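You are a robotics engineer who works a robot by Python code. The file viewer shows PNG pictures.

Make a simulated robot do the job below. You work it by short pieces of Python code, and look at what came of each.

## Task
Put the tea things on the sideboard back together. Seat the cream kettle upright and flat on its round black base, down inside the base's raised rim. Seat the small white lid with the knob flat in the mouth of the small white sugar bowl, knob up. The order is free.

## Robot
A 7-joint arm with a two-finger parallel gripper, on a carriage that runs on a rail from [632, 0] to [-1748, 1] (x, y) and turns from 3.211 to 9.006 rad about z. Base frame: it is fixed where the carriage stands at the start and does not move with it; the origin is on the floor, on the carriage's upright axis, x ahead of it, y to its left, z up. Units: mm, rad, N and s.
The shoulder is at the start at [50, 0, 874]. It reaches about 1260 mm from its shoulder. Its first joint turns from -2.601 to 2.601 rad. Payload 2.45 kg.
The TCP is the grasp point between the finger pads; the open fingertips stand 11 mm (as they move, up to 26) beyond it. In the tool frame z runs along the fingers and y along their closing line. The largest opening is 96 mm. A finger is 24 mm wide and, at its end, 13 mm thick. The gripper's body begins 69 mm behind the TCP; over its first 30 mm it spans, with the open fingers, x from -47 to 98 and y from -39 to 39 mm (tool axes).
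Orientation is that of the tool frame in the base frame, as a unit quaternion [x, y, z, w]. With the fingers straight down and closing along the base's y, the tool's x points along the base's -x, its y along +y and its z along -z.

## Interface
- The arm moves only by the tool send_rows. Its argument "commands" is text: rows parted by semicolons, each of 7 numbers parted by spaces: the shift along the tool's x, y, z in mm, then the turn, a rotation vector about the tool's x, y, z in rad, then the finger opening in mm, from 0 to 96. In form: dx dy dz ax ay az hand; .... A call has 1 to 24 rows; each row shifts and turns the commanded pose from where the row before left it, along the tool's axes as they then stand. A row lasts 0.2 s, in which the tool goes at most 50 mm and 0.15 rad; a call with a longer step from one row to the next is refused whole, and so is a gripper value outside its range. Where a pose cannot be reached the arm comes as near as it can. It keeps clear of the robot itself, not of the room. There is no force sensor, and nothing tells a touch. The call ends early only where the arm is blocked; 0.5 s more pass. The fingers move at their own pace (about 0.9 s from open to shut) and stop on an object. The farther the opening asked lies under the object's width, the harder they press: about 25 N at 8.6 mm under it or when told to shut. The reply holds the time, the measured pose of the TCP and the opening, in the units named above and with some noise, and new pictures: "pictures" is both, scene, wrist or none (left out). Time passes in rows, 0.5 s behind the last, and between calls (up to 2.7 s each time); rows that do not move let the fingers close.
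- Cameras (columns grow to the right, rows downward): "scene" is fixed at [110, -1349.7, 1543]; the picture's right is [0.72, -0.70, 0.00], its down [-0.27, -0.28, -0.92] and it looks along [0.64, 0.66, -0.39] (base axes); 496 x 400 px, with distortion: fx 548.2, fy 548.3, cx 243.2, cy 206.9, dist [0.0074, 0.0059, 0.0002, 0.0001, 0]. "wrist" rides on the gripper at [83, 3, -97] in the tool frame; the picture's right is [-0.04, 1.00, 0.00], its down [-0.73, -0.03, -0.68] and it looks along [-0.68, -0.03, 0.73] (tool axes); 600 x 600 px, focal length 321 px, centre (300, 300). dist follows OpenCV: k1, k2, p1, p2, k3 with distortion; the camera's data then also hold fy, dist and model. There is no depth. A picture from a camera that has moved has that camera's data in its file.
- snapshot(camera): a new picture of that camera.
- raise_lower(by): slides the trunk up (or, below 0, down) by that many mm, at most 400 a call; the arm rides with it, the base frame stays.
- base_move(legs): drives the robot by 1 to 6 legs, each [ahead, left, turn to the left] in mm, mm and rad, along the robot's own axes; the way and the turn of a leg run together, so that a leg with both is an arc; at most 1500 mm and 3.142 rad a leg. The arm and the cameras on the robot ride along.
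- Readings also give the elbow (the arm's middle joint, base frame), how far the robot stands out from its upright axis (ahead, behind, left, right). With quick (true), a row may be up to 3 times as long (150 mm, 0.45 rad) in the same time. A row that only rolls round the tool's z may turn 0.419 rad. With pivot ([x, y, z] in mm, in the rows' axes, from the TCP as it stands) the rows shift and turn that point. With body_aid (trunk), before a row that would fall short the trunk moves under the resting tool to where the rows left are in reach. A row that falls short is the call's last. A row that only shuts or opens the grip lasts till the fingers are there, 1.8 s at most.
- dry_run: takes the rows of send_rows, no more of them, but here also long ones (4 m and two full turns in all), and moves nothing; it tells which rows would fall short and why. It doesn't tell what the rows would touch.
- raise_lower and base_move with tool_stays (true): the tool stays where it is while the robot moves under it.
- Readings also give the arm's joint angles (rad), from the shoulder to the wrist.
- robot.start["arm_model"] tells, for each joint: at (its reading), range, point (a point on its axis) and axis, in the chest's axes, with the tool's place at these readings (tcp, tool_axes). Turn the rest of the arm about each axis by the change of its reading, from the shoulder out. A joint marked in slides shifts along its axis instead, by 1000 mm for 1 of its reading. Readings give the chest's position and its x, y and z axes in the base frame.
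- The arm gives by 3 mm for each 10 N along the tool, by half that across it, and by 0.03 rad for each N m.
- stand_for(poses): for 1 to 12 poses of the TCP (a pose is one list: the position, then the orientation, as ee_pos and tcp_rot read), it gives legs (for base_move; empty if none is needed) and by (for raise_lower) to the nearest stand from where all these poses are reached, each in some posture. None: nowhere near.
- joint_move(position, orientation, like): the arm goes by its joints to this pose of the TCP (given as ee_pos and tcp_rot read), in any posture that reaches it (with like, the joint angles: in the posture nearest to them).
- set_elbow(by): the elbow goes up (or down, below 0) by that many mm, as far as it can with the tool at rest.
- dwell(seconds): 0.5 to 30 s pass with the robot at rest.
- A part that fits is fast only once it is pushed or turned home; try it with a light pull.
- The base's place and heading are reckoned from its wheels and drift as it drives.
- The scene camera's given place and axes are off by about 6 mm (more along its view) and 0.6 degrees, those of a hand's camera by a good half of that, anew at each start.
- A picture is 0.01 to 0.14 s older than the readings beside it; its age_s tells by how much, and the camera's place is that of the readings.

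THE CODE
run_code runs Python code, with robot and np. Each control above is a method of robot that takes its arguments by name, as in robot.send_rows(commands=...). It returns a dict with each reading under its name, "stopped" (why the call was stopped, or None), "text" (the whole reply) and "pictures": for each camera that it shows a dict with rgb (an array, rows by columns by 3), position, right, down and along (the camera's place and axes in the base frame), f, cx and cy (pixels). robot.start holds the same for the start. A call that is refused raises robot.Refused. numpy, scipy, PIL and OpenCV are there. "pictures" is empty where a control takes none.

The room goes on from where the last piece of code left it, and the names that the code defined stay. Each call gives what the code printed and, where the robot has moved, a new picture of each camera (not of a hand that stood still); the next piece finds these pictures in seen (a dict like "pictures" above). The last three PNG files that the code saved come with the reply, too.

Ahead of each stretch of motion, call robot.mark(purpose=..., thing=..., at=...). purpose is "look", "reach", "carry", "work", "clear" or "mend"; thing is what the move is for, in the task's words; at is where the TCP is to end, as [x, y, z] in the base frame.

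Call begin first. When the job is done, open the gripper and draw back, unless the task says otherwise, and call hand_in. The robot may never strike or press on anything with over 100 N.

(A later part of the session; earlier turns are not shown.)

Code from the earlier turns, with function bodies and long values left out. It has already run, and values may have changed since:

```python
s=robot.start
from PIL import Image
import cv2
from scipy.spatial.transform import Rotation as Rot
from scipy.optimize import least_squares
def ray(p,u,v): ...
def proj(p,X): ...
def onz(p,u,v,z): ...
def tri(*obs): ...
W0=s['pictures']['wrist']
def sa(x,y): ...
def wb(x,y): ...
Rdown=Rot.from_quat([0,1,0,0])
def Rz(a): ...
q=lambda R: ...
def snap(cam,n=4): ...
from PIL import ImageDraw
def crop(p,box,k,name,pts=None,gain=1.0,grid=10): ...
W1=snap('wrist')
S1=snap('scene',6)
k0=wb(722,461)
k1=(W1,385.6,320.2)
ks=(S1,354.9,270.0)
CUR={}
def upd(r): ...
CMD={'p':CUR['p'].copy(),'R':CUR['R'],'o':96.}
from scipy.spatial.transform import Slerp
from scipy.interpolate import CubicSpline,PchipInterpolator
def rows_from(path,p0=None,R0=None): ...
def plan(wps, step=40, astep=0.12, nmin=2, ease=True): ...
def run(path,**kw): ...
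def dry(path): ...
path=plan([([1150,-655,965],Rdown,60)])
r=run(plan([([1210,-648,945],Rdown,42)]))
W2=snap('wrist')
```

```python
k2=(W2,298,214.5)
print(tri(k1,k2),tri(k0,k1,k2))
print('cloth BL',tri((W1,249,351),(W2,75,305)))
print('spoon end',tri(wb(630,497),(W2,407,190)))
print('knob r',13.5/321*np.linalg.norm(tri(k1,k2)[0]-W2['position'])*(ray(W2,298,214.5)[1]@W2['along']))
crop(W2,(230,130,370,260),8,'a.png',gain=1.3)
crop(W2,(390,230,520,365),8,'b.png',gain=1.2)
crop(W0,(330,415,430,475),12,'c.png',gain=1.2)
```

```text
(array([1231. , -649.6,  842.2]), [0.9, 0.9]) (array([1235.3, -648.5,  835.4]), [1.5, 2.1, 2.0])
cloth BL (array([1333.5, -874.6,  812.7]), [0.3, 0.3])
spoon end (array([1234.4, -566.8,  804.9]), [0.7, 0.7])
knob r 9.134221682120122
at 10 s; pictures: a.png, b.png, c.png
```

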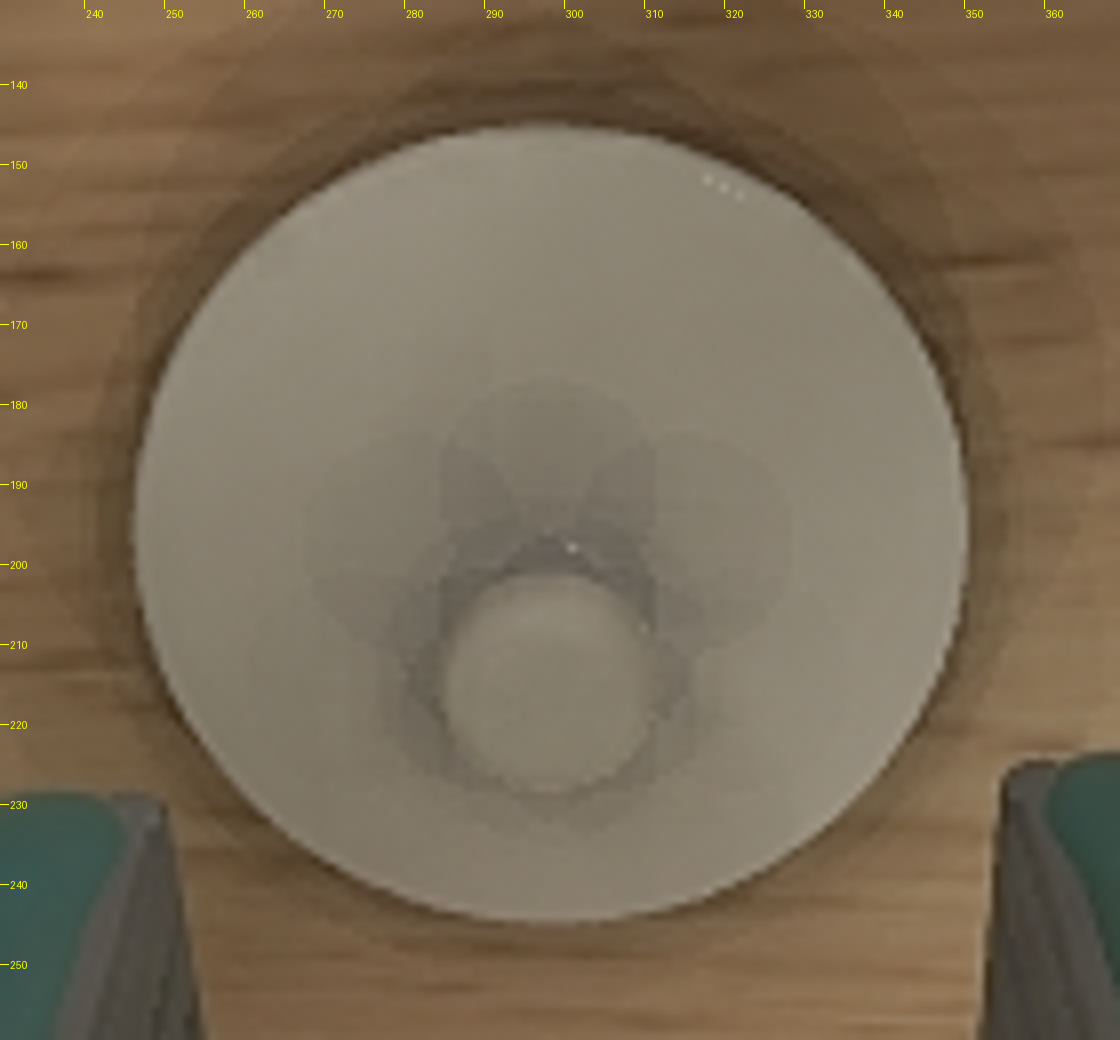

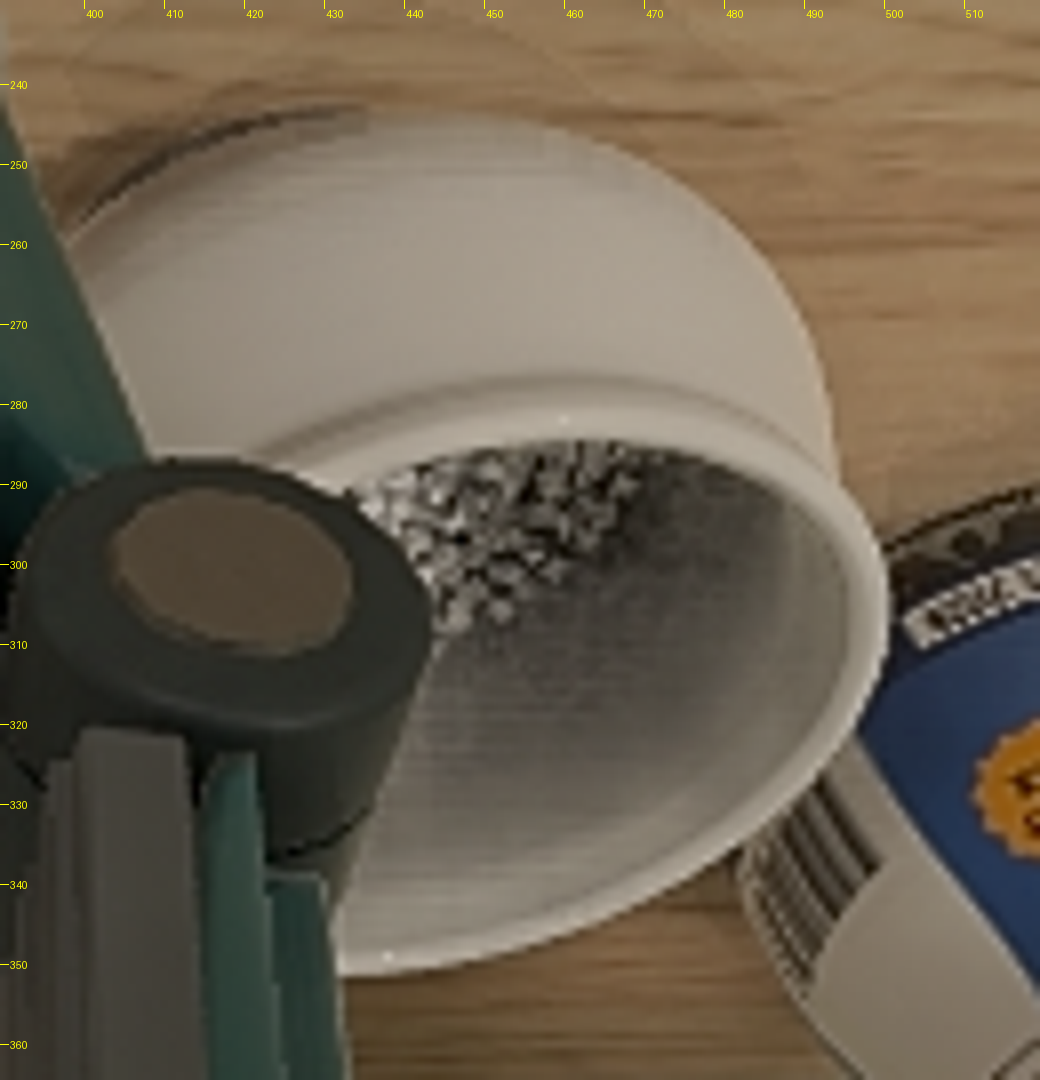

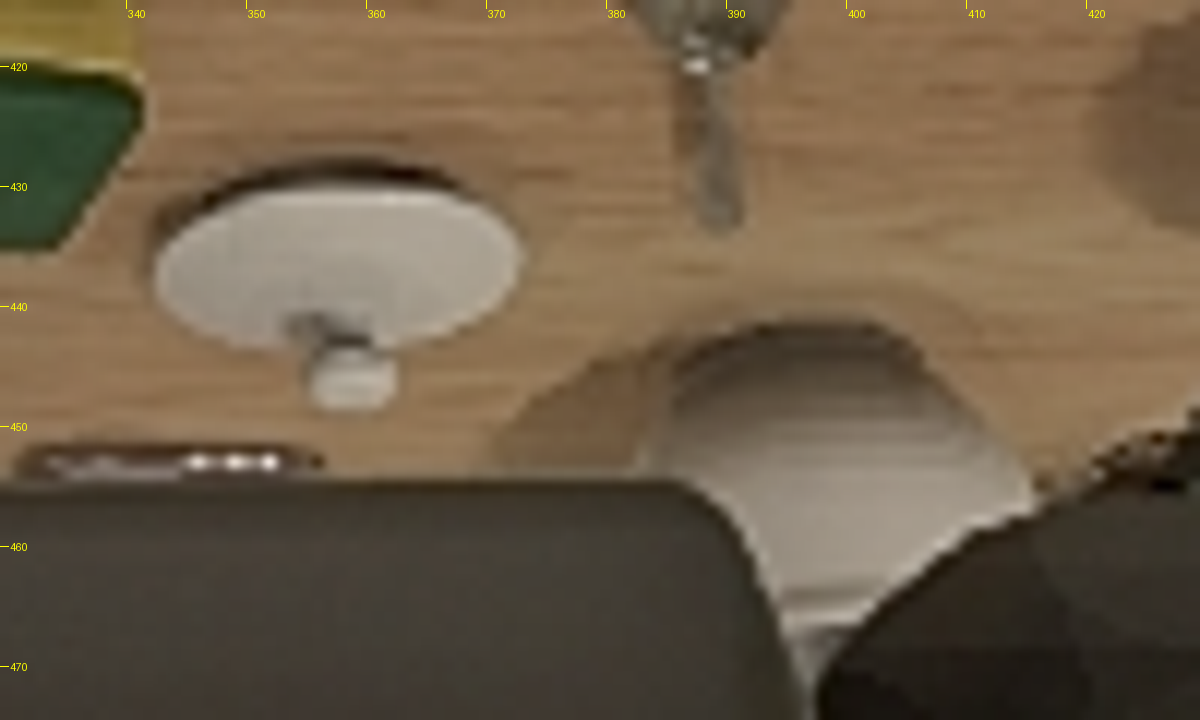

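```python
def rect(p,z,x0,x1,y0,y1,res=1.0):
    xs=np.arange(x0,x1,res);ys=np.arange(y0,y1,res)
    X,Y=np.meshgrid(xs,ys,indexing='ij')
    uv=proj(p,np.stack([X.ravel(),Y.ravel(),np.full(X.size,z)],1)).astype(np.float32)
    return cv2.remap(p['rgb'],uv[:,0].reshape(X.shape),uv[:,1].reshape(X.shape),cv2.INTER_CUBIC)
box=(1000,1460,-950,-380)
ims=[rect(p,808,*box) for p in (W0,W1,W2,S1)]
Image.fromarray(np.vstack([np.hstack(ims[:2]),np.hstack(ims[2:])])).save('a.png')
```

```text
at 10 s; pictures: a.png
```

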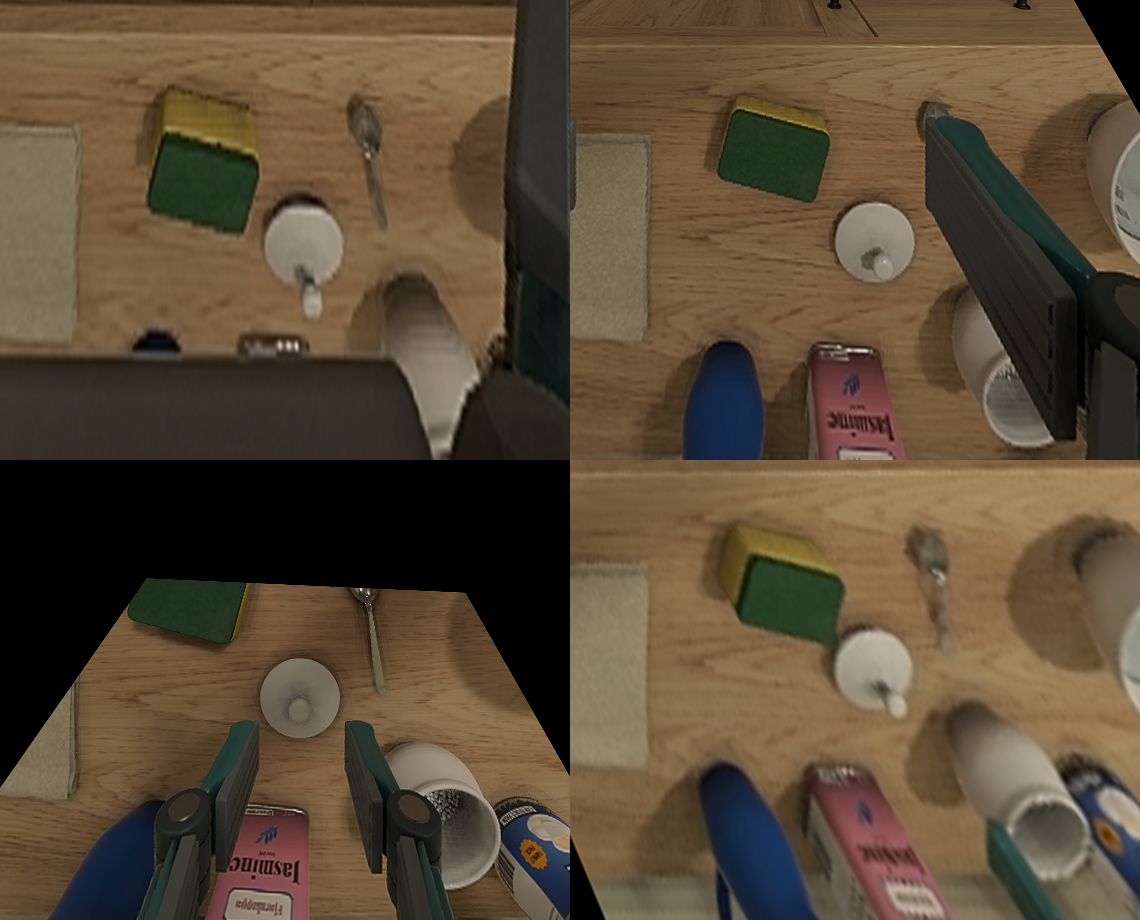

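```python
def woodmask(im):
    h=cv2.cvtColor(cv2.GaussianBlur(im,(0,0),1),cv2.COLOR_RGB2HSV)
    return ((h[...,0]>=9)&(h[...,0]<=19)&(h[...,1]>85)&(h[...,2]>55))
def hp(im,s1,s2=6):
    g=np.log(im.astype(np.float32).mean(2)+5);return cv2.GaussianBlur(g,(0,0),s1)-cv2.GaussianBlur(g,(0,0),s2)
def matchplane(pa,pb,z,box,hw=16,srch=10,s1=1.0,thr=.6,stride=14):
    A=rect(pa,z,*box);B=rect(pb,z,*box);ma=woodmask(A);mb=woodmask(B);a=hp(A,s1);b=hp(B,s1);out=[]
    H,Wd=a.shape;m=hw+srch
    for i in range(m,H-m,stride):
        for j in range(m,Wd-m,stride):
            if not ma[i-hw-2:i+hw+3,j-hw-2:j+hw+3].all(): continue
            c=cv2.matchTemplate(b[i-m:i+m+1,j-m:j+m+1],a[i-hw:i+hw+1,j-hw:j+hw+1],cv2.TM_CCOEFF_NORMED)
            k,l=np.unravel_index(c.argmax(),c.shape)
            if c[k,l]<thr or k in(0,2*srch) or l in(0,2*srch): continue
            ii,jj=i+k-srch,j+l-srch
            if not mb[ii-hw:ii+hw+1,jj-hw:jj+hw+1].all(): continue
            dk=.5*(c[k-1,l]-c[k+1,l])/(c[k-1,l]-2*c[k,l]+c[k+1,l]);dl=.5*(c[k,l-1]-c[k,l+1])/(c[k,l-1]-2*c[k,l]+c[k,l+1])
            Xa=[box[0]+i,box[2]+j,z];Xb=[box[0]+ii+dk,box[2]+jj+dl,z]
            out.append((proj(pa,Xa)[0],proj(pb,Xb)[0],np.array(Xa),np.array(Xb)-Xa,c[k,l]))
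    return out
M={}
M['W1','W2']=matchplane(W1,W2,808,box,hw=14,s1=1.2)
M['W0','W1']=matchplane(W0,W1,808,box,hw=18,s1=2.5,srch=14,thr=.6)
for k in M:
    print(k,len(M[k]))
    for m in M[k][::max(1,len(M[k])//25)]: print(m[2],m[3],round(float(m[4]),2))
```

```text
('W1', 'W2') 125
[1150 -660  808] [ 1.6 -1.3  0. ] 0.88
[1164 -660  808] [ 1.2 -1.8  0. ] 0.91
[1178 -660  808] [ 0.6 -2.2  0. ] 0.66
[1206 -814  808] [1.2 0.3 0. ] 0.96
[1220 -814  808] [1.1 0.1 0. ] 0.96
[1220 -744  808] [ 1. -1.  0.] 0.97
[1234 -814  808] [ 1.1 -0.3  0. ] 0.97
[1234 -744  808] [ 1.  -0.7  0. ] 0.98
[1248 -828  808] [ 1.1 -0.   0. ] 0.95
[1248 -758  808] [ 0.9 -0.4  0. ] 0.96
[1262 -814  808] [ 1.  -0.3  0. ] 0.91
[1262 -744  808] [ 0.9 -0.   0. ] 0.95
[1276 -800  808] [ 0.8 -0.1  0. ] 0.89
[1290 -856  808] [ 0.6 -0.9  0. ] 0.89
[1290 -786  808] [ 0.8 -0.2  0. ] 0.84
[1304 -828  808] [0.5 0.2 0. ] 0.93
[1304 -674  808] [0.2 1.6 0. ] 0.74
[1318 -842  808] [0.4 0.4 0. ] 0.93
[1318 -674  808] [0.1 0.4 0. ] 0.84
[1332 -856  808] [-0.1 -0.6  0. ] 0.86
[1346 -618  808] [-0.3 -2.9  0. ] 0.85
[1360 -870  808] [0.1 0.2 0. ] 0.79
[1374 -884  808] [-0.5  1.3  0. ] 0.72
[1402 -926  808] [0.1 0.8 0. ] 0.82
[1416 -912  808] [-1.   1.3  0. ] 0.77
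('W0', 'W1') 246
[1032 -918  808] [9.6 0.2 0. ] 0.8
[1032 -778  808] [10.6 -0.3  0. ] 0.84
[1032 -526  808] [10.1  3.9  0. ] 0.81
[1046 -820  808] [ 9.1 -0.4  0. ] 0.91
[1046 -680  808] [ 9.8 -1.3  0. ] 0.89
[1046 -526  808] [10.1  1.9  0. ] 0.92
[1060 -820  808] [8.9 0.3 0. ] 0.9
[1060 -694  808] [8.1 1.  0. ] 0.91
[1060 -568  808] [7.8 0.2 0. ] 0.8
[1074 -890  808] [9.1 0.6 0. ] 0.9
[1074 -708  808] [7.6 0.7 0. ] 0.9
[1074 -582  808] [6.7 1.8 0. ] 0.91
[1088 -918  808] [8.9 0.  0. ] 0.97
[1088 -666  808] [7.9 2.2 0. ] 0.94
[1088 -484  808] [6.3 1.9 0. ] 0.86
[1102 -820  808] [8.9 0.2 0. ] 0.94
[1116 -848  808] [8.6 0.7 0. ] 0.81
[1116 -470  808] [ 7.3 -0.6  0. ] 0.88
[1130 -484  808] [ 7.2 -1.2  0. ] 0.85
[1158 -848  808] [10.  -0.4  0. ] 0.69
[1172 -666  808] [-4.5 10.   0. ] 0.72
[1228 -834  808] [8.9 1.8 0. ] 0.92
[1256 -792  808] [10.  -0.9  0. ] 0.82
[1270 -778  808] [ 9.3 -0.4  0. ] 0.6
[1284 -778  808] [8.6 3.1 0. ] 0.62
[1298 -806  808] [9.3 1.  0. ] 0.77
[1298 -596  808] [8.2 0.2 0. ] 0.8
[1326 -750  808] [ 9.1 -0.1  0. ] 0.89
at 10 s; pictures: none, as the robot has not moved
```

```python
crop(W2,(200,210,410,360),6,'a.png',gain=1.8)
crop(W1,(100,230,220,400),6,'b.png',gain=1.8)
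crop(W1,(400,230,520,400),6,'c.png',gain=1.8)
R0=Rot.from_quat(s['tcp_rot'])
r=robot.dry_run(commands='0 0 0 0 0 0 42')
print(r.keys())
def tool_cam(p,ee,R):
    return dict(position=R.inv().apply(p['position']-ee),right=R.inv().apply(p['right']),down=R.inv().apply(p['down']),along=R.inv().apply(p['along']),f=p['f'],cx=p['cx'],cy=p['cy'])
np.set_printoptions(precision=4)
print(tool_cam(W0,np.array(s['ee_pos']),R0));print(tool_cam(W2,CUR['p'],CUR['R']))
np.set_printoptions(precision=1)
```

```text
dict_keys(['stopped', 'text', 'every row is in reach', 'pictures'])
{'position': array([ 84.9048,   2.1474, -95.7097]), 'right': array([-0.0383,  0.9993, -0.0004]), 'down': array([-0.7322, -0.0284, -0.6806]), 'along': array([-0.6801, -0.0257,  0.7327]), 'f': 320.7, 'cx': 300.0, 'cy': 300.0}
{'position': array([ 83.5093,   2.259 , -96.4953]), 'right': array([-0.0414,  0.9991,  0.0029]), 'down': array([-0.7368, -0.0285, -0.6755]), 'along': array([-0.6748, -0.0301,  0.7373]), 'f': 320.7, 'cx': 300.0, 'cy': 300.0}
at 10 s; pictures: scene, wrist, a.png, b.png, c.png
```

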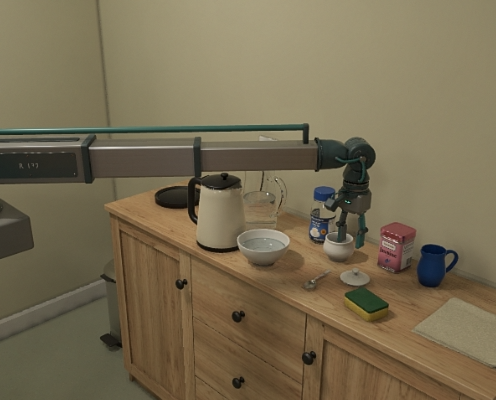

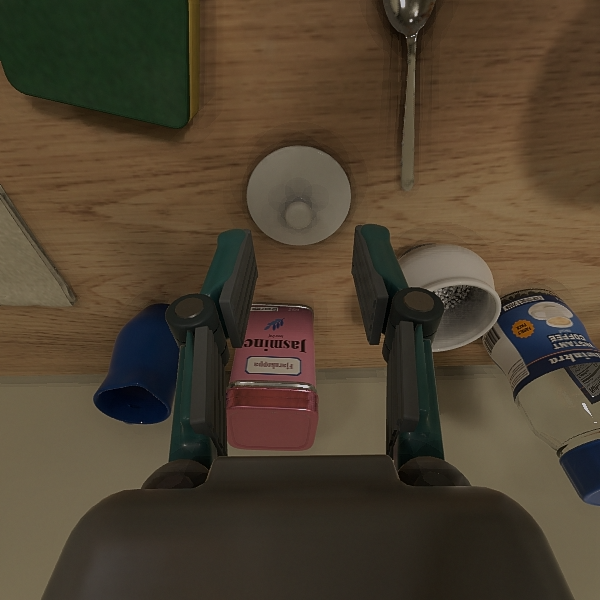

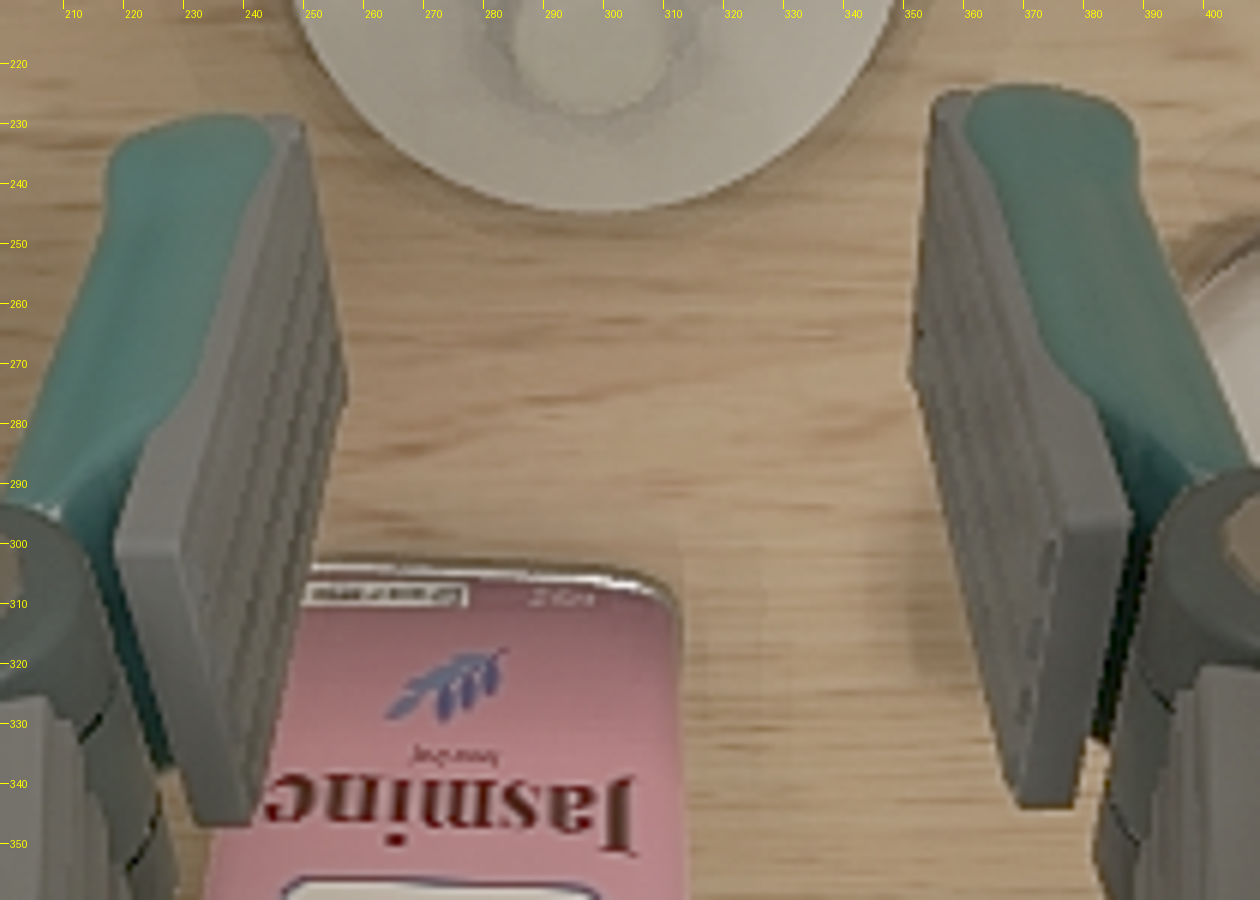

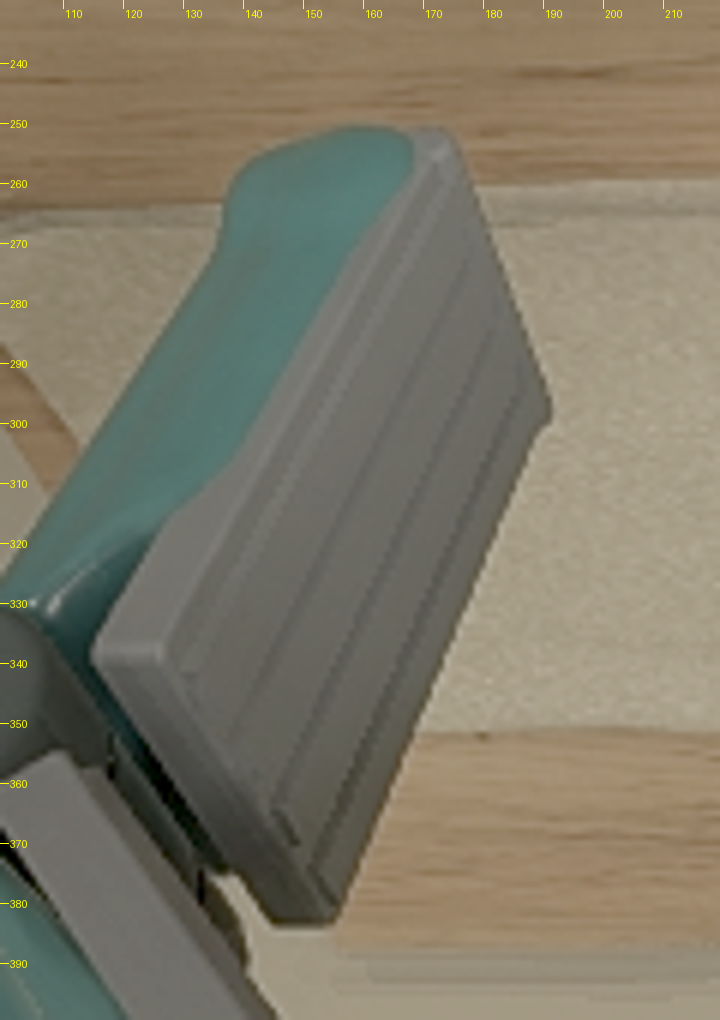

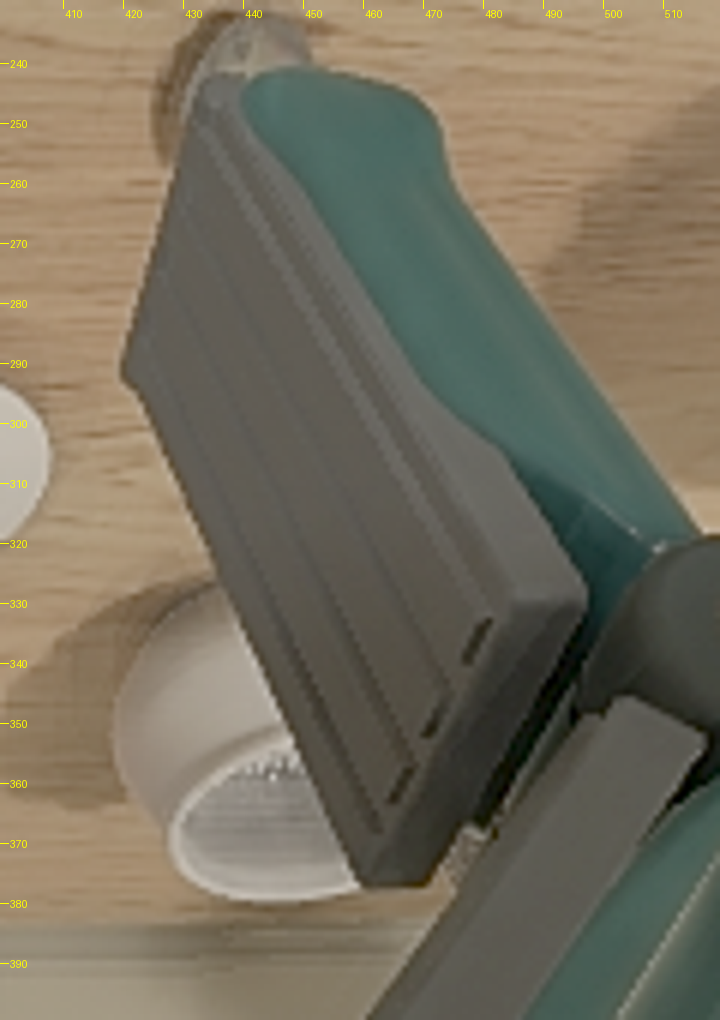

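```python
np.set_printoptions(precision=4)
for i in range(4):
    p=robot.snapshot(camera='wrist')['pictures']['wrist'];print(p['position'],p['along'],p['right'],p['age_s'])
print(seen['wrist']['position'],seen['wrist']['along'])
print(CUR['r']['text'])
np.set_printoptions(precision=1)
```

```text
[1127.6 -644.  1041.7] [ 0.6747 -0.0313 -0.7374] [ 0.0454  0.9989 -0.0009] 0.051
[1127.6 -644.  1041.7] [ 0.6747 -0.0313 -0.7374] [ 0.0454  0.9989 -0.0009] 0.051
[1127.6 -644.  1041.7] [ 0.6747 -0.0313 -0.7374] [ 0.0454  0.9989 -0.0009] 0.051
[1127.6 -644.  1041.7] [ 0.6747 -0.0313 -0.7374] [ 0.0454  0.9989 -0.0009] 0.051
[1127.6 -644.  1041.7] [ 0.6747 -0.0313 -0.7374]
time_s: 9.8
ee_pos: [1211.1, -646.4, 945.2]
tcp_rot: [0.002, 1.0, 0.001, 0.0]
opening: 42.2
joint angles: [0.742, 1.581, 0.236, 0.26, 0.0, -1.583, -0.74]
elbow: [1140.2, -579.8, 1160.7]
joints allow a turn about the tool's z of: [3.665, -2.269]
trunk travel left (down, up): [-657.0, 53.0]
robot x, y, heading: [463.2, -1.7, 0.0]
stands out: [806.0, 2418.0, 297.0, 696.0]
chest position: [460.0, -0.6, 1151.6]
chest axes: [[1.0, -0.003, 0.0001], [0.003, 1.0, 0.0], [-0.0001, 0.0, 1.0]]
at 10 s; pictures: none, as the robot has not moved
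```

```python
def cam_R(p): return Rot.from_matrix(np.stack([p['right'],p['down'],p['along']],1))
def mkcam(pos,R,like):
    m=R.as_matrix();d=dict(like);d.update(position=np.array(pos,float),right=m[:,0],down=m[:,1],along=m[:,2]);return d
TC_R=cam_R(tool_cam(W0,np.array(s['ee_pos']),R0))
TC_R=Rot.concatenate([TC_R,TC_R,cam_R(tool_cam(W2,CUR['p'],CUR['R']))]).mean()
TC_p=np.array([83.3,2.7,-96.7])
K=dict(f=320.7,cx=300.,cy=300.)
# (opening, side, xsign, tip?, u, v)
pads=[(42.2,1,1,1,354.8,224.8),(42.2,1,-1,1,351,272.5),(42.2,1,-1,0,369,344),(42.2,1,1,0,376,297.5),
(42.2,-1,1,1,249.8,229),(42.2,-1,-1,1,257.6,276.5),(42.2,-1,-1,0,241,347.3),(42.2,-1,1,0,229.5,301.5),
(95.8,-1,1,1,175,251),(95.8,-1,-1,1,192,299),(95.8,-1,-1,0,155.5,383.8),(95.8,-1,1,0,126.5,338.5),
(95.8,1,1,1,432.5,242),(95.8,1,-1,1,419,292),(95.8,1,-1,0,459.5,377.3),(95.8,1,1,0,485,330.5)]
def padres(x):
    c=mkcam(TC_p+x[:3],Rot.from_rotvec(x[3:6]/1000)*TC_R,K);w,L,t42,t96,g=x[6:11];res=[]
    for o,sd,xs,tip,u,v in pads:
        z=(t42 if o<50 else t96)-(0 if tip else L)
        res+=list((proj(c,[xs*w,sd*(o/2+g),z])[0]-[u,v])/.7)
    return np.r_[res,x[:3]/3,x[3:6]/6,(t96-11)/.5,g/.5]
f=least_squares(padres,np.r_[np.zeros(6),12,40,24,11,0]);print(f.x,np.round(f.fun,1));print(np.sqrt(np.diag(np.linalg.inv(f.jac.T@f.jac))))
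```

```text
[-5.8 -0.5  3.6  1.5 18.1  1.9 11.6 44.1 25.6 10.9  1.2] [ 2.4  1.5  2.4 -1.4 -2.2  2.4 -1.5 -1.5 -2.1  1.  -2.5 -2.8  2.7  2.   2.1 -1.3 -1.3  0.6 -2.3 -2.7  0.4  2.4  1.5 -0.3  1.5  1.   2.2 -2.3 -1.
  2.5 -2.1 -1.9 -1.9 -0.2  1.2  0.3  3.   0.3 -0.2  2.5]
[0.4 0.4 0.8 2.3 3.7 2.6 0.1 0.3 0.5 0.5 0.2]
at 10 s; pictures: none, as the robot has not moved
```

```python
def padres(x):
    c=mkcam(TC_p+x[:3],Rot.from_rotvec(x[3:6]/1000)*TC_R,K);w,L,t42,t96,g,g2,w2=x[6:13];res=[]
    for o,sd,xs,tip,u,v in pads:
        z=(t42 if o<50 else t96)-(0 if tip else L)
        res+=list((proj(c,[xs*(w if tip else w2),sd*(o/2+(g if tip else g2)),z])[0]-[u,v])/.7)
    return np.r_[res,x[:3]/3,x[3:6]/6,(t96-11)/.5,g/.7,g2/2]
f=least_squares(padres,np.r_[np.zeros(6),12,40,24,11,0,0,12]);print(f.x,np.round(f.fun,1));print(np.sqrt(np.diag(np.linalg.inv(f.jac.T@f.jac))))
def edgepts(p,c,r,z,angs,win=4,sign=0,ch=None,sig=.7):
    # sample image edge points near the projection of a level circle
    g=p['rgb'].astype(np.float32); g=g.mean(2) if ch is None else g@np.array(ch,np.float32)
    g=cv2.GaussianBlur(g,(0,0),sig);out=[]
    from scipy.ndimage import map_coordinates
    for a in np.radians(angs):
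        P=lambda a,rr: proj(p,[c[0]+rr*np.cos(a),c[1]+rr*np.sin(a),z])[0]
        u=P(a,r);t=P(a+.01,r)-u;n=np.array([t[1],-t[0]]);n/=np.linalg.norm(n)
        if n@(P(a,r+1)-u)<0:n=-n
        ss=np.arange(-win,win+.01,.1);q_=u+ss[:,None]*n
        v=map_coordinates(g,[q_[:,1],q_[:,0]],order=3,prefilter=False);d=np.gradient(v)
        k=np.argmax(np.abs(d) if sign==0 else sign*d)
        if 0<k<len(ss)-1: out.append(q_[k])
    return np.array(out)
def circres(p,pts,c,r,z):
    X=np.array([onz(p,u,v,z) for u,v in pts]);return np.hypot(X[:,0]-c[0],X[:,1]-c[1])-r
blue=[0,0,1]
eL1=edgepts(W1,(1234,-647),38.5,818,np.arange(30,331,10),win=4,sign=-1,ch=blue)
eL2=edgepts(W2,(1233,-649),38.5,818,np.arange(0,360,10),win=6,sign=-1,ch=blue)
g=least_squares(lambda x:np.r_[circres(W1,eL1,x[:2],x[2],x[3]),circres(W2,eL2,x[:2],x[2],x[3])],[1233,-648,38,818],loss='soft_l1',f_scale=.4);print('lid',g.x,np.std(g.fun))
for z in (812,816,820):
  for p,e in((W1,eL1),(W2,eL2)):
    g=least_squares(lambda x:circres(p,e,x[:2],x[2],z),[1233,-648,38],loss='soft_l1',f_scale=.4);print(z,g.x,np.std(g.fun))
crop(W2,(230,130,370,260),6,'a.png',pts=eL2);crop(W1,(340,280,470,390),8,'b.png',pts=eL1)
```

```text
[-4.4 -0.4  6.   2.4  0.5  2.6 12.3 42.6 25.3 10.8  0.3  1.8 11.4] [ 0.2  0.2 -0.1  0.6 -0.1  0.4  0.8 -0.4 -0.1 -0.4  0.1 -0.9  0.5  0.2 -0.2 -0.1 -0.3 -0.1  0.4 -0.4 -0.9 -0.   0.5  0.8  0.2  0.3 -0.3  0.2  0.3
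  0.1 -1.  -0.8 -1.5 -0.1  2.   0.4  0.1  0.4 -0.3  0.4  0.9]
[0.5 0.4 0.9 2.4 4.7 2.7 0.1 0.4 0.5 0.5 0.2 0.2 0.1]
lid [1232.8 -649.4   38.6  817.5] 0.7275931155033287
812 [1237.7 -646.9   39.2] 0.24804195778876797
812 [1235.8 -650.4   39.2] 0.0785463914531431
816 [1233.8 -648.2   38.8] 0.2453053350075064
816 [1234.  -650.3   38.5] 0.07717828875265922
820 [1229.8 -649.4   38.4] 0.24256893938559262
820 [1232.1 -650.1   37.9] 0.0758102073651803
at 10 s; pictures: a.png, b.png
```

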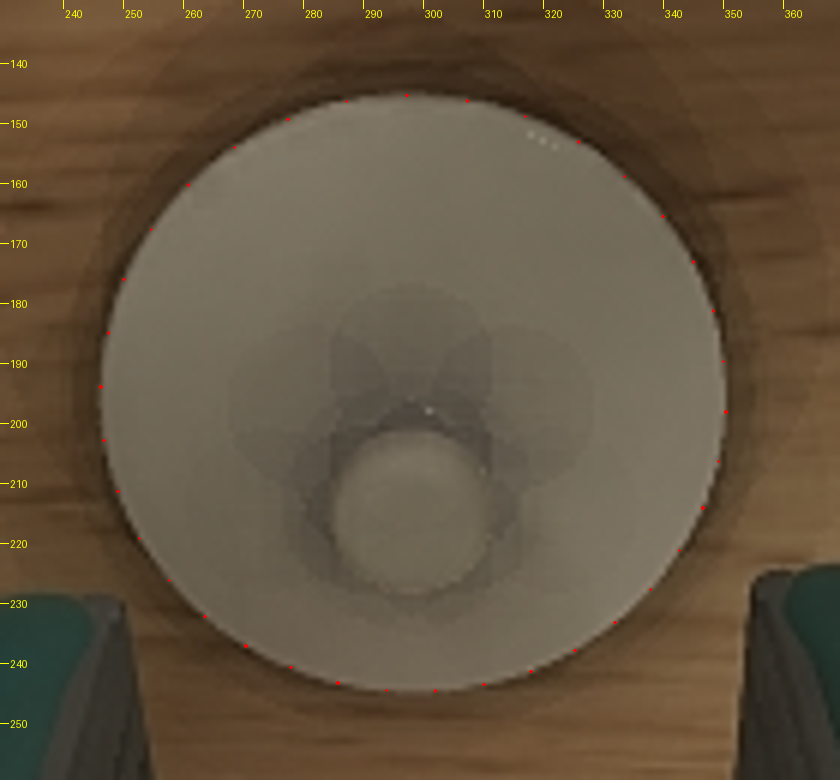

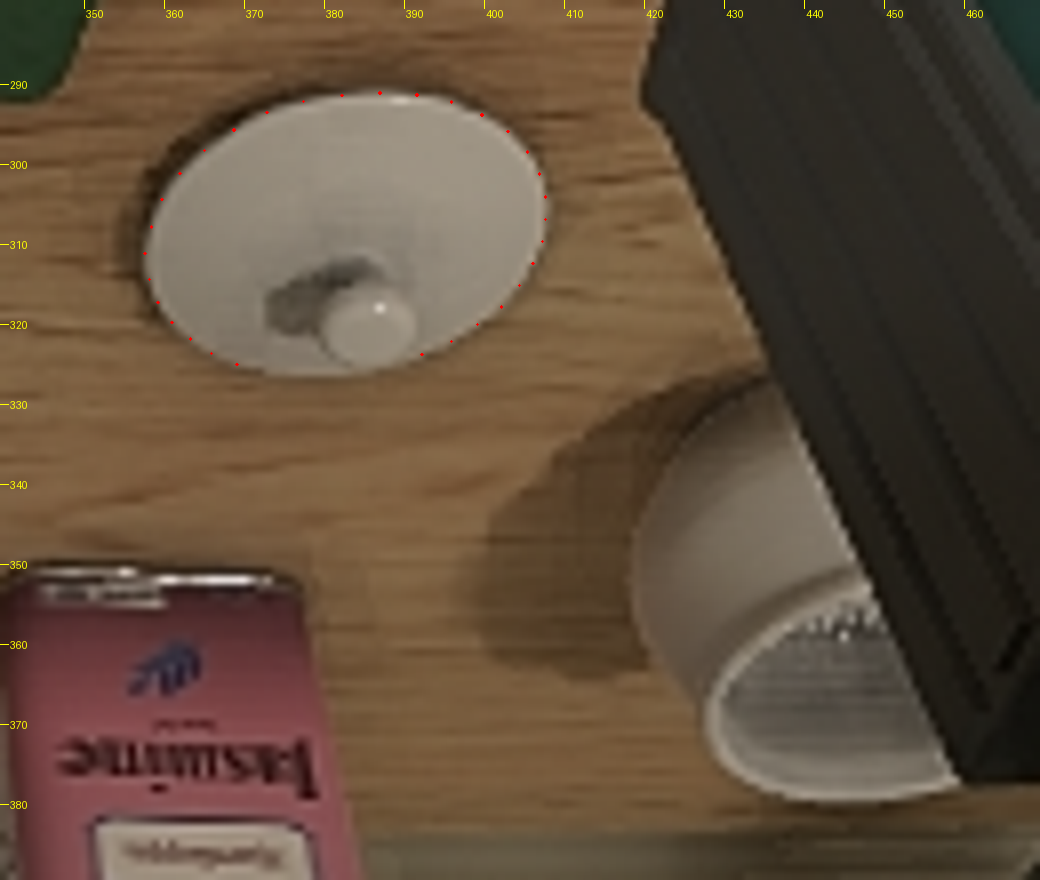

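```python
CAL=f.x[:6].copy()
def corr(p,cal=None):
    cal=CAL if cal is None else cal
    Rc=cam_R(p);Rt=Rc*TC_R.inv()
    return mkcam(p['position']+Rt.apply(cal[:3]),Rt*Rot.from_rotvec(cal[3:6]/1000)*TC_R,p)
W2['ee']=CUR['p'].copy();W2['R']=CUR['R']
robot.mark(purpose='reach',thing='small white lid',at=[1237,-650,880])
r=run(plan([([1236,-650.5,880],Rdown,42)],step=30))
def look():
    w=snap('wrist',3);sc=snap('scene',6)
    for p in (w,sc): p['ee']=CUR['p'].copy();p['R']=CUR['R'];p['cmd']=CMD['p'].copy();p['cR']=CMD['R'];p['o']=CUR['o']
    return w,sc
W3,S3=look()
crop(W3,(190,160,420,360),5,'a.png',gain=1.4);crop(S3,(320,220,400,300),12,'b.png',gain=1.3)
```

```text
stopped None | pos [1238.1 -650.3  880.9] err [2.1 0.2 0.9] rot err mrad [ 2. -0. -4.] open 42.2 joints [0.726, 1.515, 0.246, 0.271, 0.0, -1.517, -0.724] t 11.0 chest [460.1, -0.6, 1151.7]
at 11 s; pictures: scene, wrist, a.png, b.png
```

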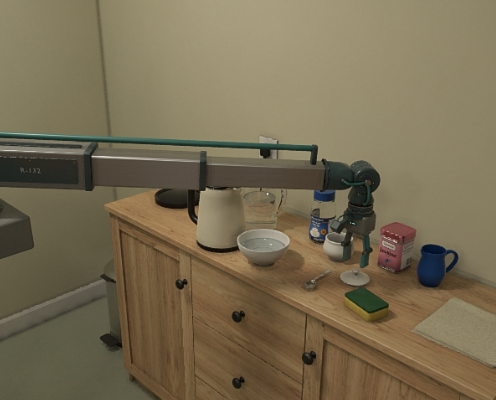

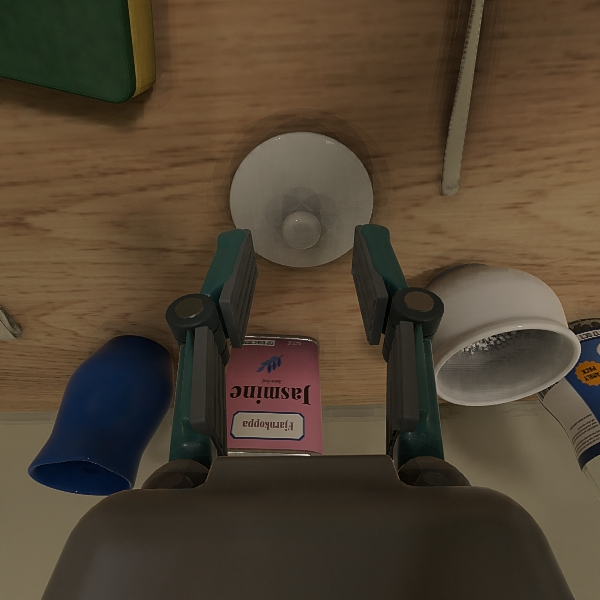

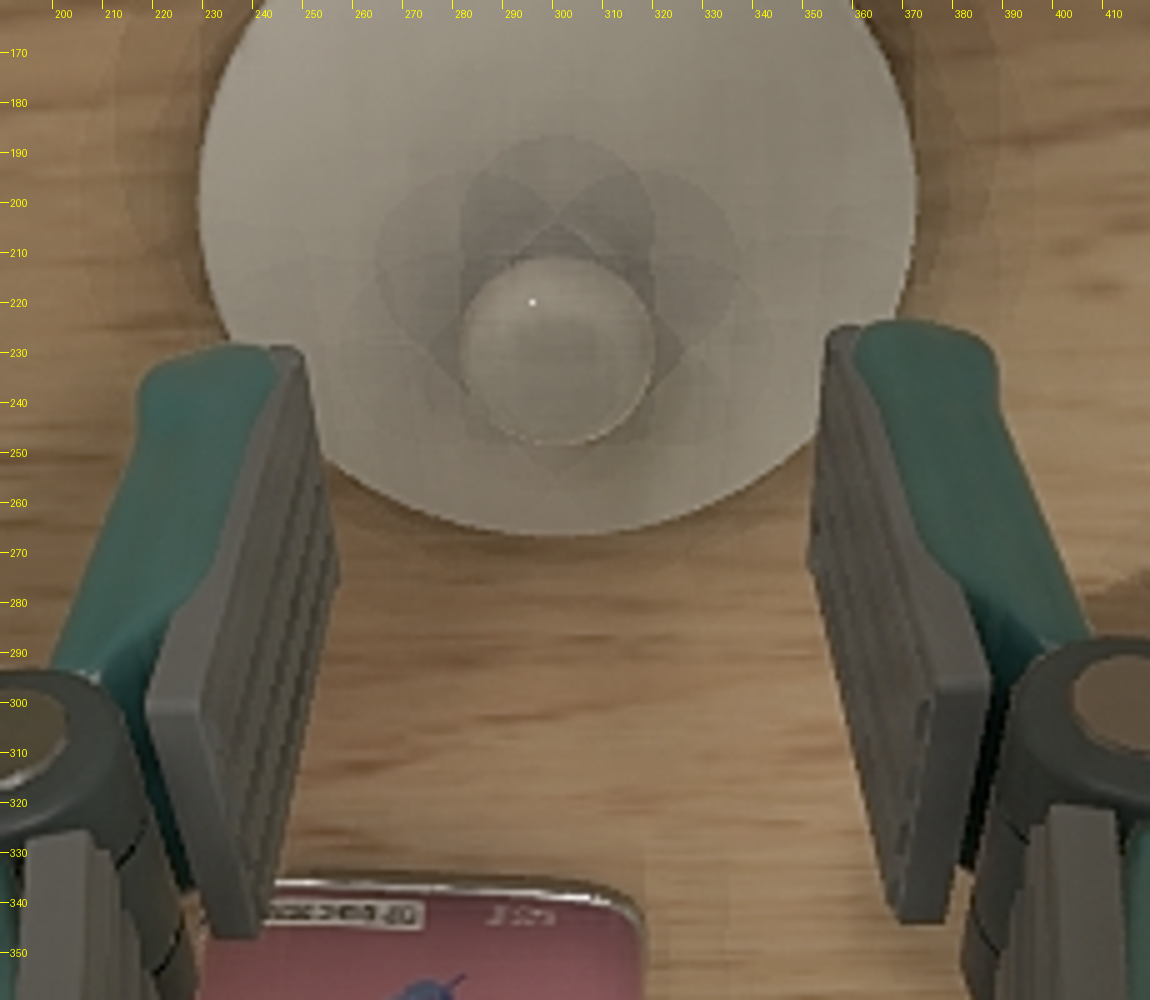

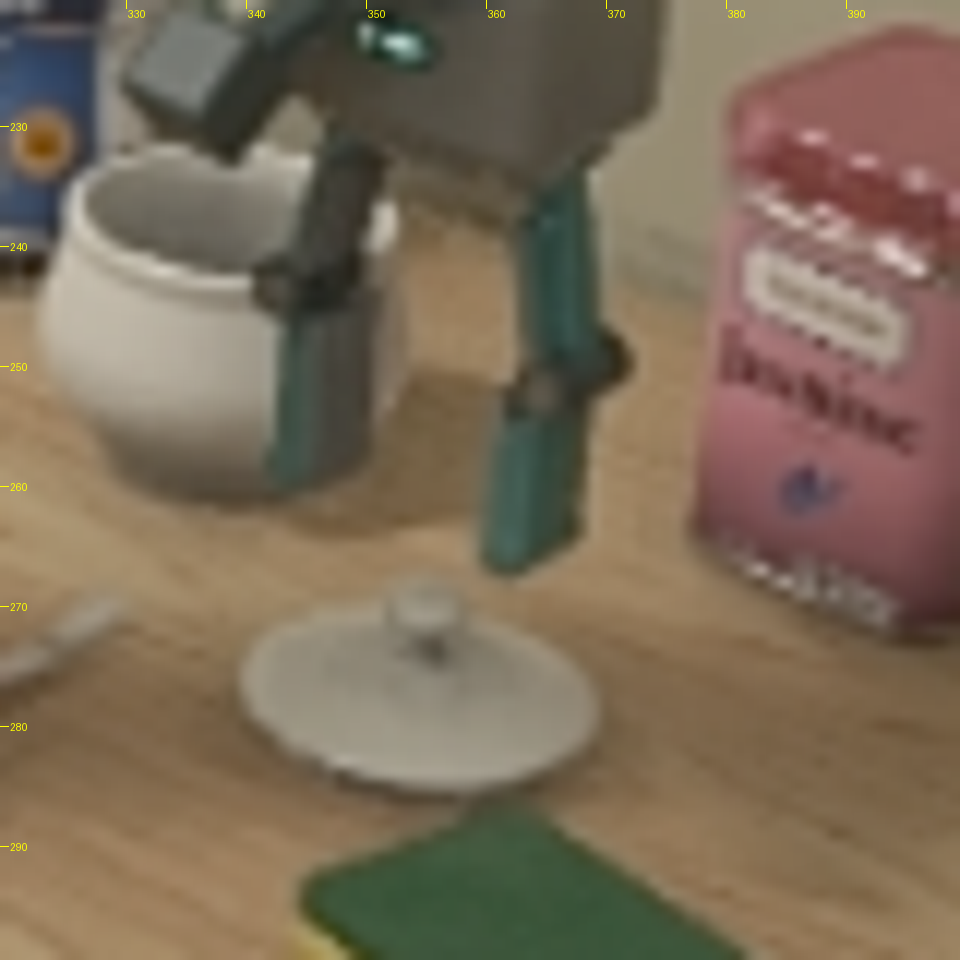

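```python
c1,c2,c3=corr(W1),corr(W2),corr(W3)
print('TCP from cam',[ (w['position']-(cam_R(w)*TC_R.inv()).apply(TC_p)) for w in (W1,W2,W3)],[((cam_R(w)*TC_R.inv())*Rdown.inv()).as_rotvec()*1000 for w in (W1,W2,W3)])
eL3=edgepts(c3,(1237,-650),38.5,811.5,np.r_[np.arange(-30,31,8),np.arange(85,276,8)],win=6,sign=-1,ch=blue)
g=least_squares(lambda x:np.concatenate([circres(c,e,x[:2],x[2],x[3]) for c,e in((c1,eL1),(c2,eL2),(c3,eL3))]),[1233,-648,38,818],loss='soft_l1',f_scale=.4);print('lid',g.x,np.std(g.fun))
g=least_squares(lambda x:np.concatenate([circres(c,e,x[:2],x[2],x[3]) for c,e in((c2,eL2),(c3,eL3))]),[1233,-648,38,818],loss='soft_l1',f_scale=.4);print('lid23',g.x,np.std(g.fun))
print('knob',tri((c1,385.6,320.2),(c2,298,214.7),(c3,301,229.6)),tri((c2,298,214.7),(c3,301,229.6)))
for z in (828,832,836): print(onz(c3,301,229.6,z),onz(c2,298,214.7,z))
M['W2','W3']=matchplane(c2,c3,802,box,hw=14,s1=1.0)
zz=[tri((c2,*m[0]),(c3,*m[1]))[0] for m in M['W2','W3']];print(len(zz),np.percentile(np.array(zz)[:,2],[10,50,90]))
zz=[tri((c1,*m[0]),(c2,*m[1]))[0] for m in M['W1','W2']];print(len(zz),np.percentile(np.array(zz)[:,2],[10,50,90]))
crop(W3,(410,250,600,420),6,'a.png',gain=1.3)
```

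```text
TCP from cam [array([ 958.9, -764.6, 1078.8]), array([1210.4, -647.2,  944.6]), array([1236. , -649.6,  880.6])] [array([-2.9, -0.7, -3.4]), array([-0. ,  4.7, -6.1]), array([ 1.4,  2.5, -7. ])]
lid [1238.7 -650.9   38.7  809.5] 0.4766584503399787
lid23 [1236.2 -651.1   37.6  814.7] 0.3787036496891834
knob (array([1237. , -650.9,  834. ]), [0.5, 0.7, 0.4]) (array([1233.1, -650.8,  841.5]), [0.4, 0.4])
[1240.8 -650.8  828. ] [1240.2 -651.7  828. ]
[1238.5 -650.6  832. ] [1238.1 -651.6  832. ]
[1236.2 -650.5  836. ] [1236.  -651.4  836. ]
92 [793.5 798.9 805.7]
125 [800.  800.8 802.6]
at 11 s; pictures: a.png
```

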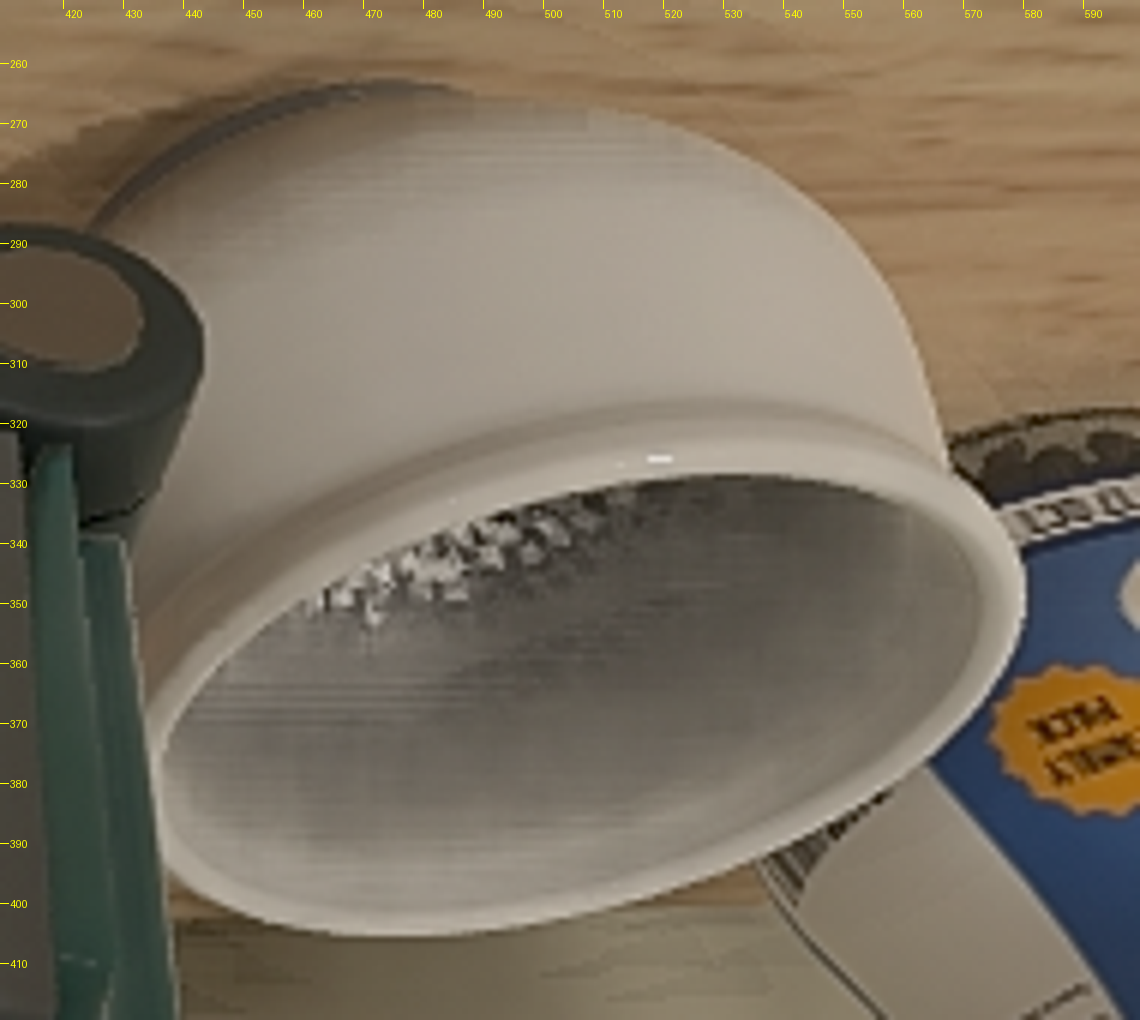

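```python
def raycirc(p,u,v,c,r,z):
    o,d=ray(p,u,v);a=np.linspace(0,2*np.pi,1441)
    P=np.stack([c[0]+r*np.cos(a),c[1]+r*np.sin(a),np.full_like(a,z)],1)-o
    D=np.linalg.norm(P-np.outer(P@d,d),axis=1);X=o+d*(z-o[2])/d[2]
    return D.min()*np.sign(np.hypot(X[0]-c[0],X[1]-c[1])-r)
def px(box,k,pts): return [(box[0]+x/k-.5,box[1]+y/k-.5) for x,y in pts]
o3=px((410,250),6,[(1026,600),(1005,530),(1010,670),(950,745),(850,808),(740,862),(600,912),(480,933),(400,938),(300,928),(220,903),(175,870)])
i3=px((410,250),6,[(200,690),(260,627),(340,575),(440,530),(560,495),(680,476),(780,475),(870,491),(930,520)])
o2=px((390,230),8,[(889,610),(875,545),(872,690),(810,780),(720,858),(600,922),(480,960),(380,977)])
i2=px((390,230),8,[(380,487),(470,455),(580,440),(680,450),(760,478),(815,520)])
o1=px((340,280),8,[(704,710),(715,755),(760,788),(840,801),(920,796)])
def rr(x):
    res=[]
    for c,oo,ii in((c3,o3,i3),(c2,o2,i2),(c1,o1,[])):
        res+=[raycirc(c,u,v,x[:2],x[2],x[3])-x[4] for u,v in oo]+[raycirc(c,u,v,x[:2],x[2],x[3])+x[4] for u,v in ii]
    return np.array(res)
g=least_squares(rr,[1305,-545,36,865,2]);print(g.x,np.round(g.fun,1));RIM=g.x.copy()
robot.mark(purpose='reach',thing='small white lid',at=[1238,-651,851])
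P=np.array([1237,-651.3,850.5])
path=plan([(P,Rdown,32)],step=16)+[(P,Rdown,10)]
r=run(path)
W4,S4=look()
crop(W4,(190,160,420,360),5,'a.png',gain=1.4);crop(S4,(320,220,400,300),12,'b.png',gain=1.3)
```

```text
[1311.8 -542.5   36.   866.2    1.4] [ 0.1  0.2  0.4  0.3 -0.4 -0.5 -0.1  0.   0.2  0.2  0.3 -0.   0.1  0.4  0.3  0.2  0.  -0.  -0.1 -0.2 -0.3  0.1  0.1 -0.  -0.3 -0.3 -0.3 -0.1  0.3
 -0.7 -0.1  0.1  0.1  0.1  0.1 -0.4 -0.1  0.1 -0.1  0.5]
stopped None | pos [1237.8 -650.5  850.3] err [ 0.8  0.8 -0.2] rot err mrad [2. 2. 4.] open 20.2 joints [0.726, 1.484, 0.248, 0.272, 0.0, -1.487, -0.731] t 12.8 chest [460.0, -0.5, 1151.6]
at 13 s; pictures: scene, wrist, a.png, b.png
```

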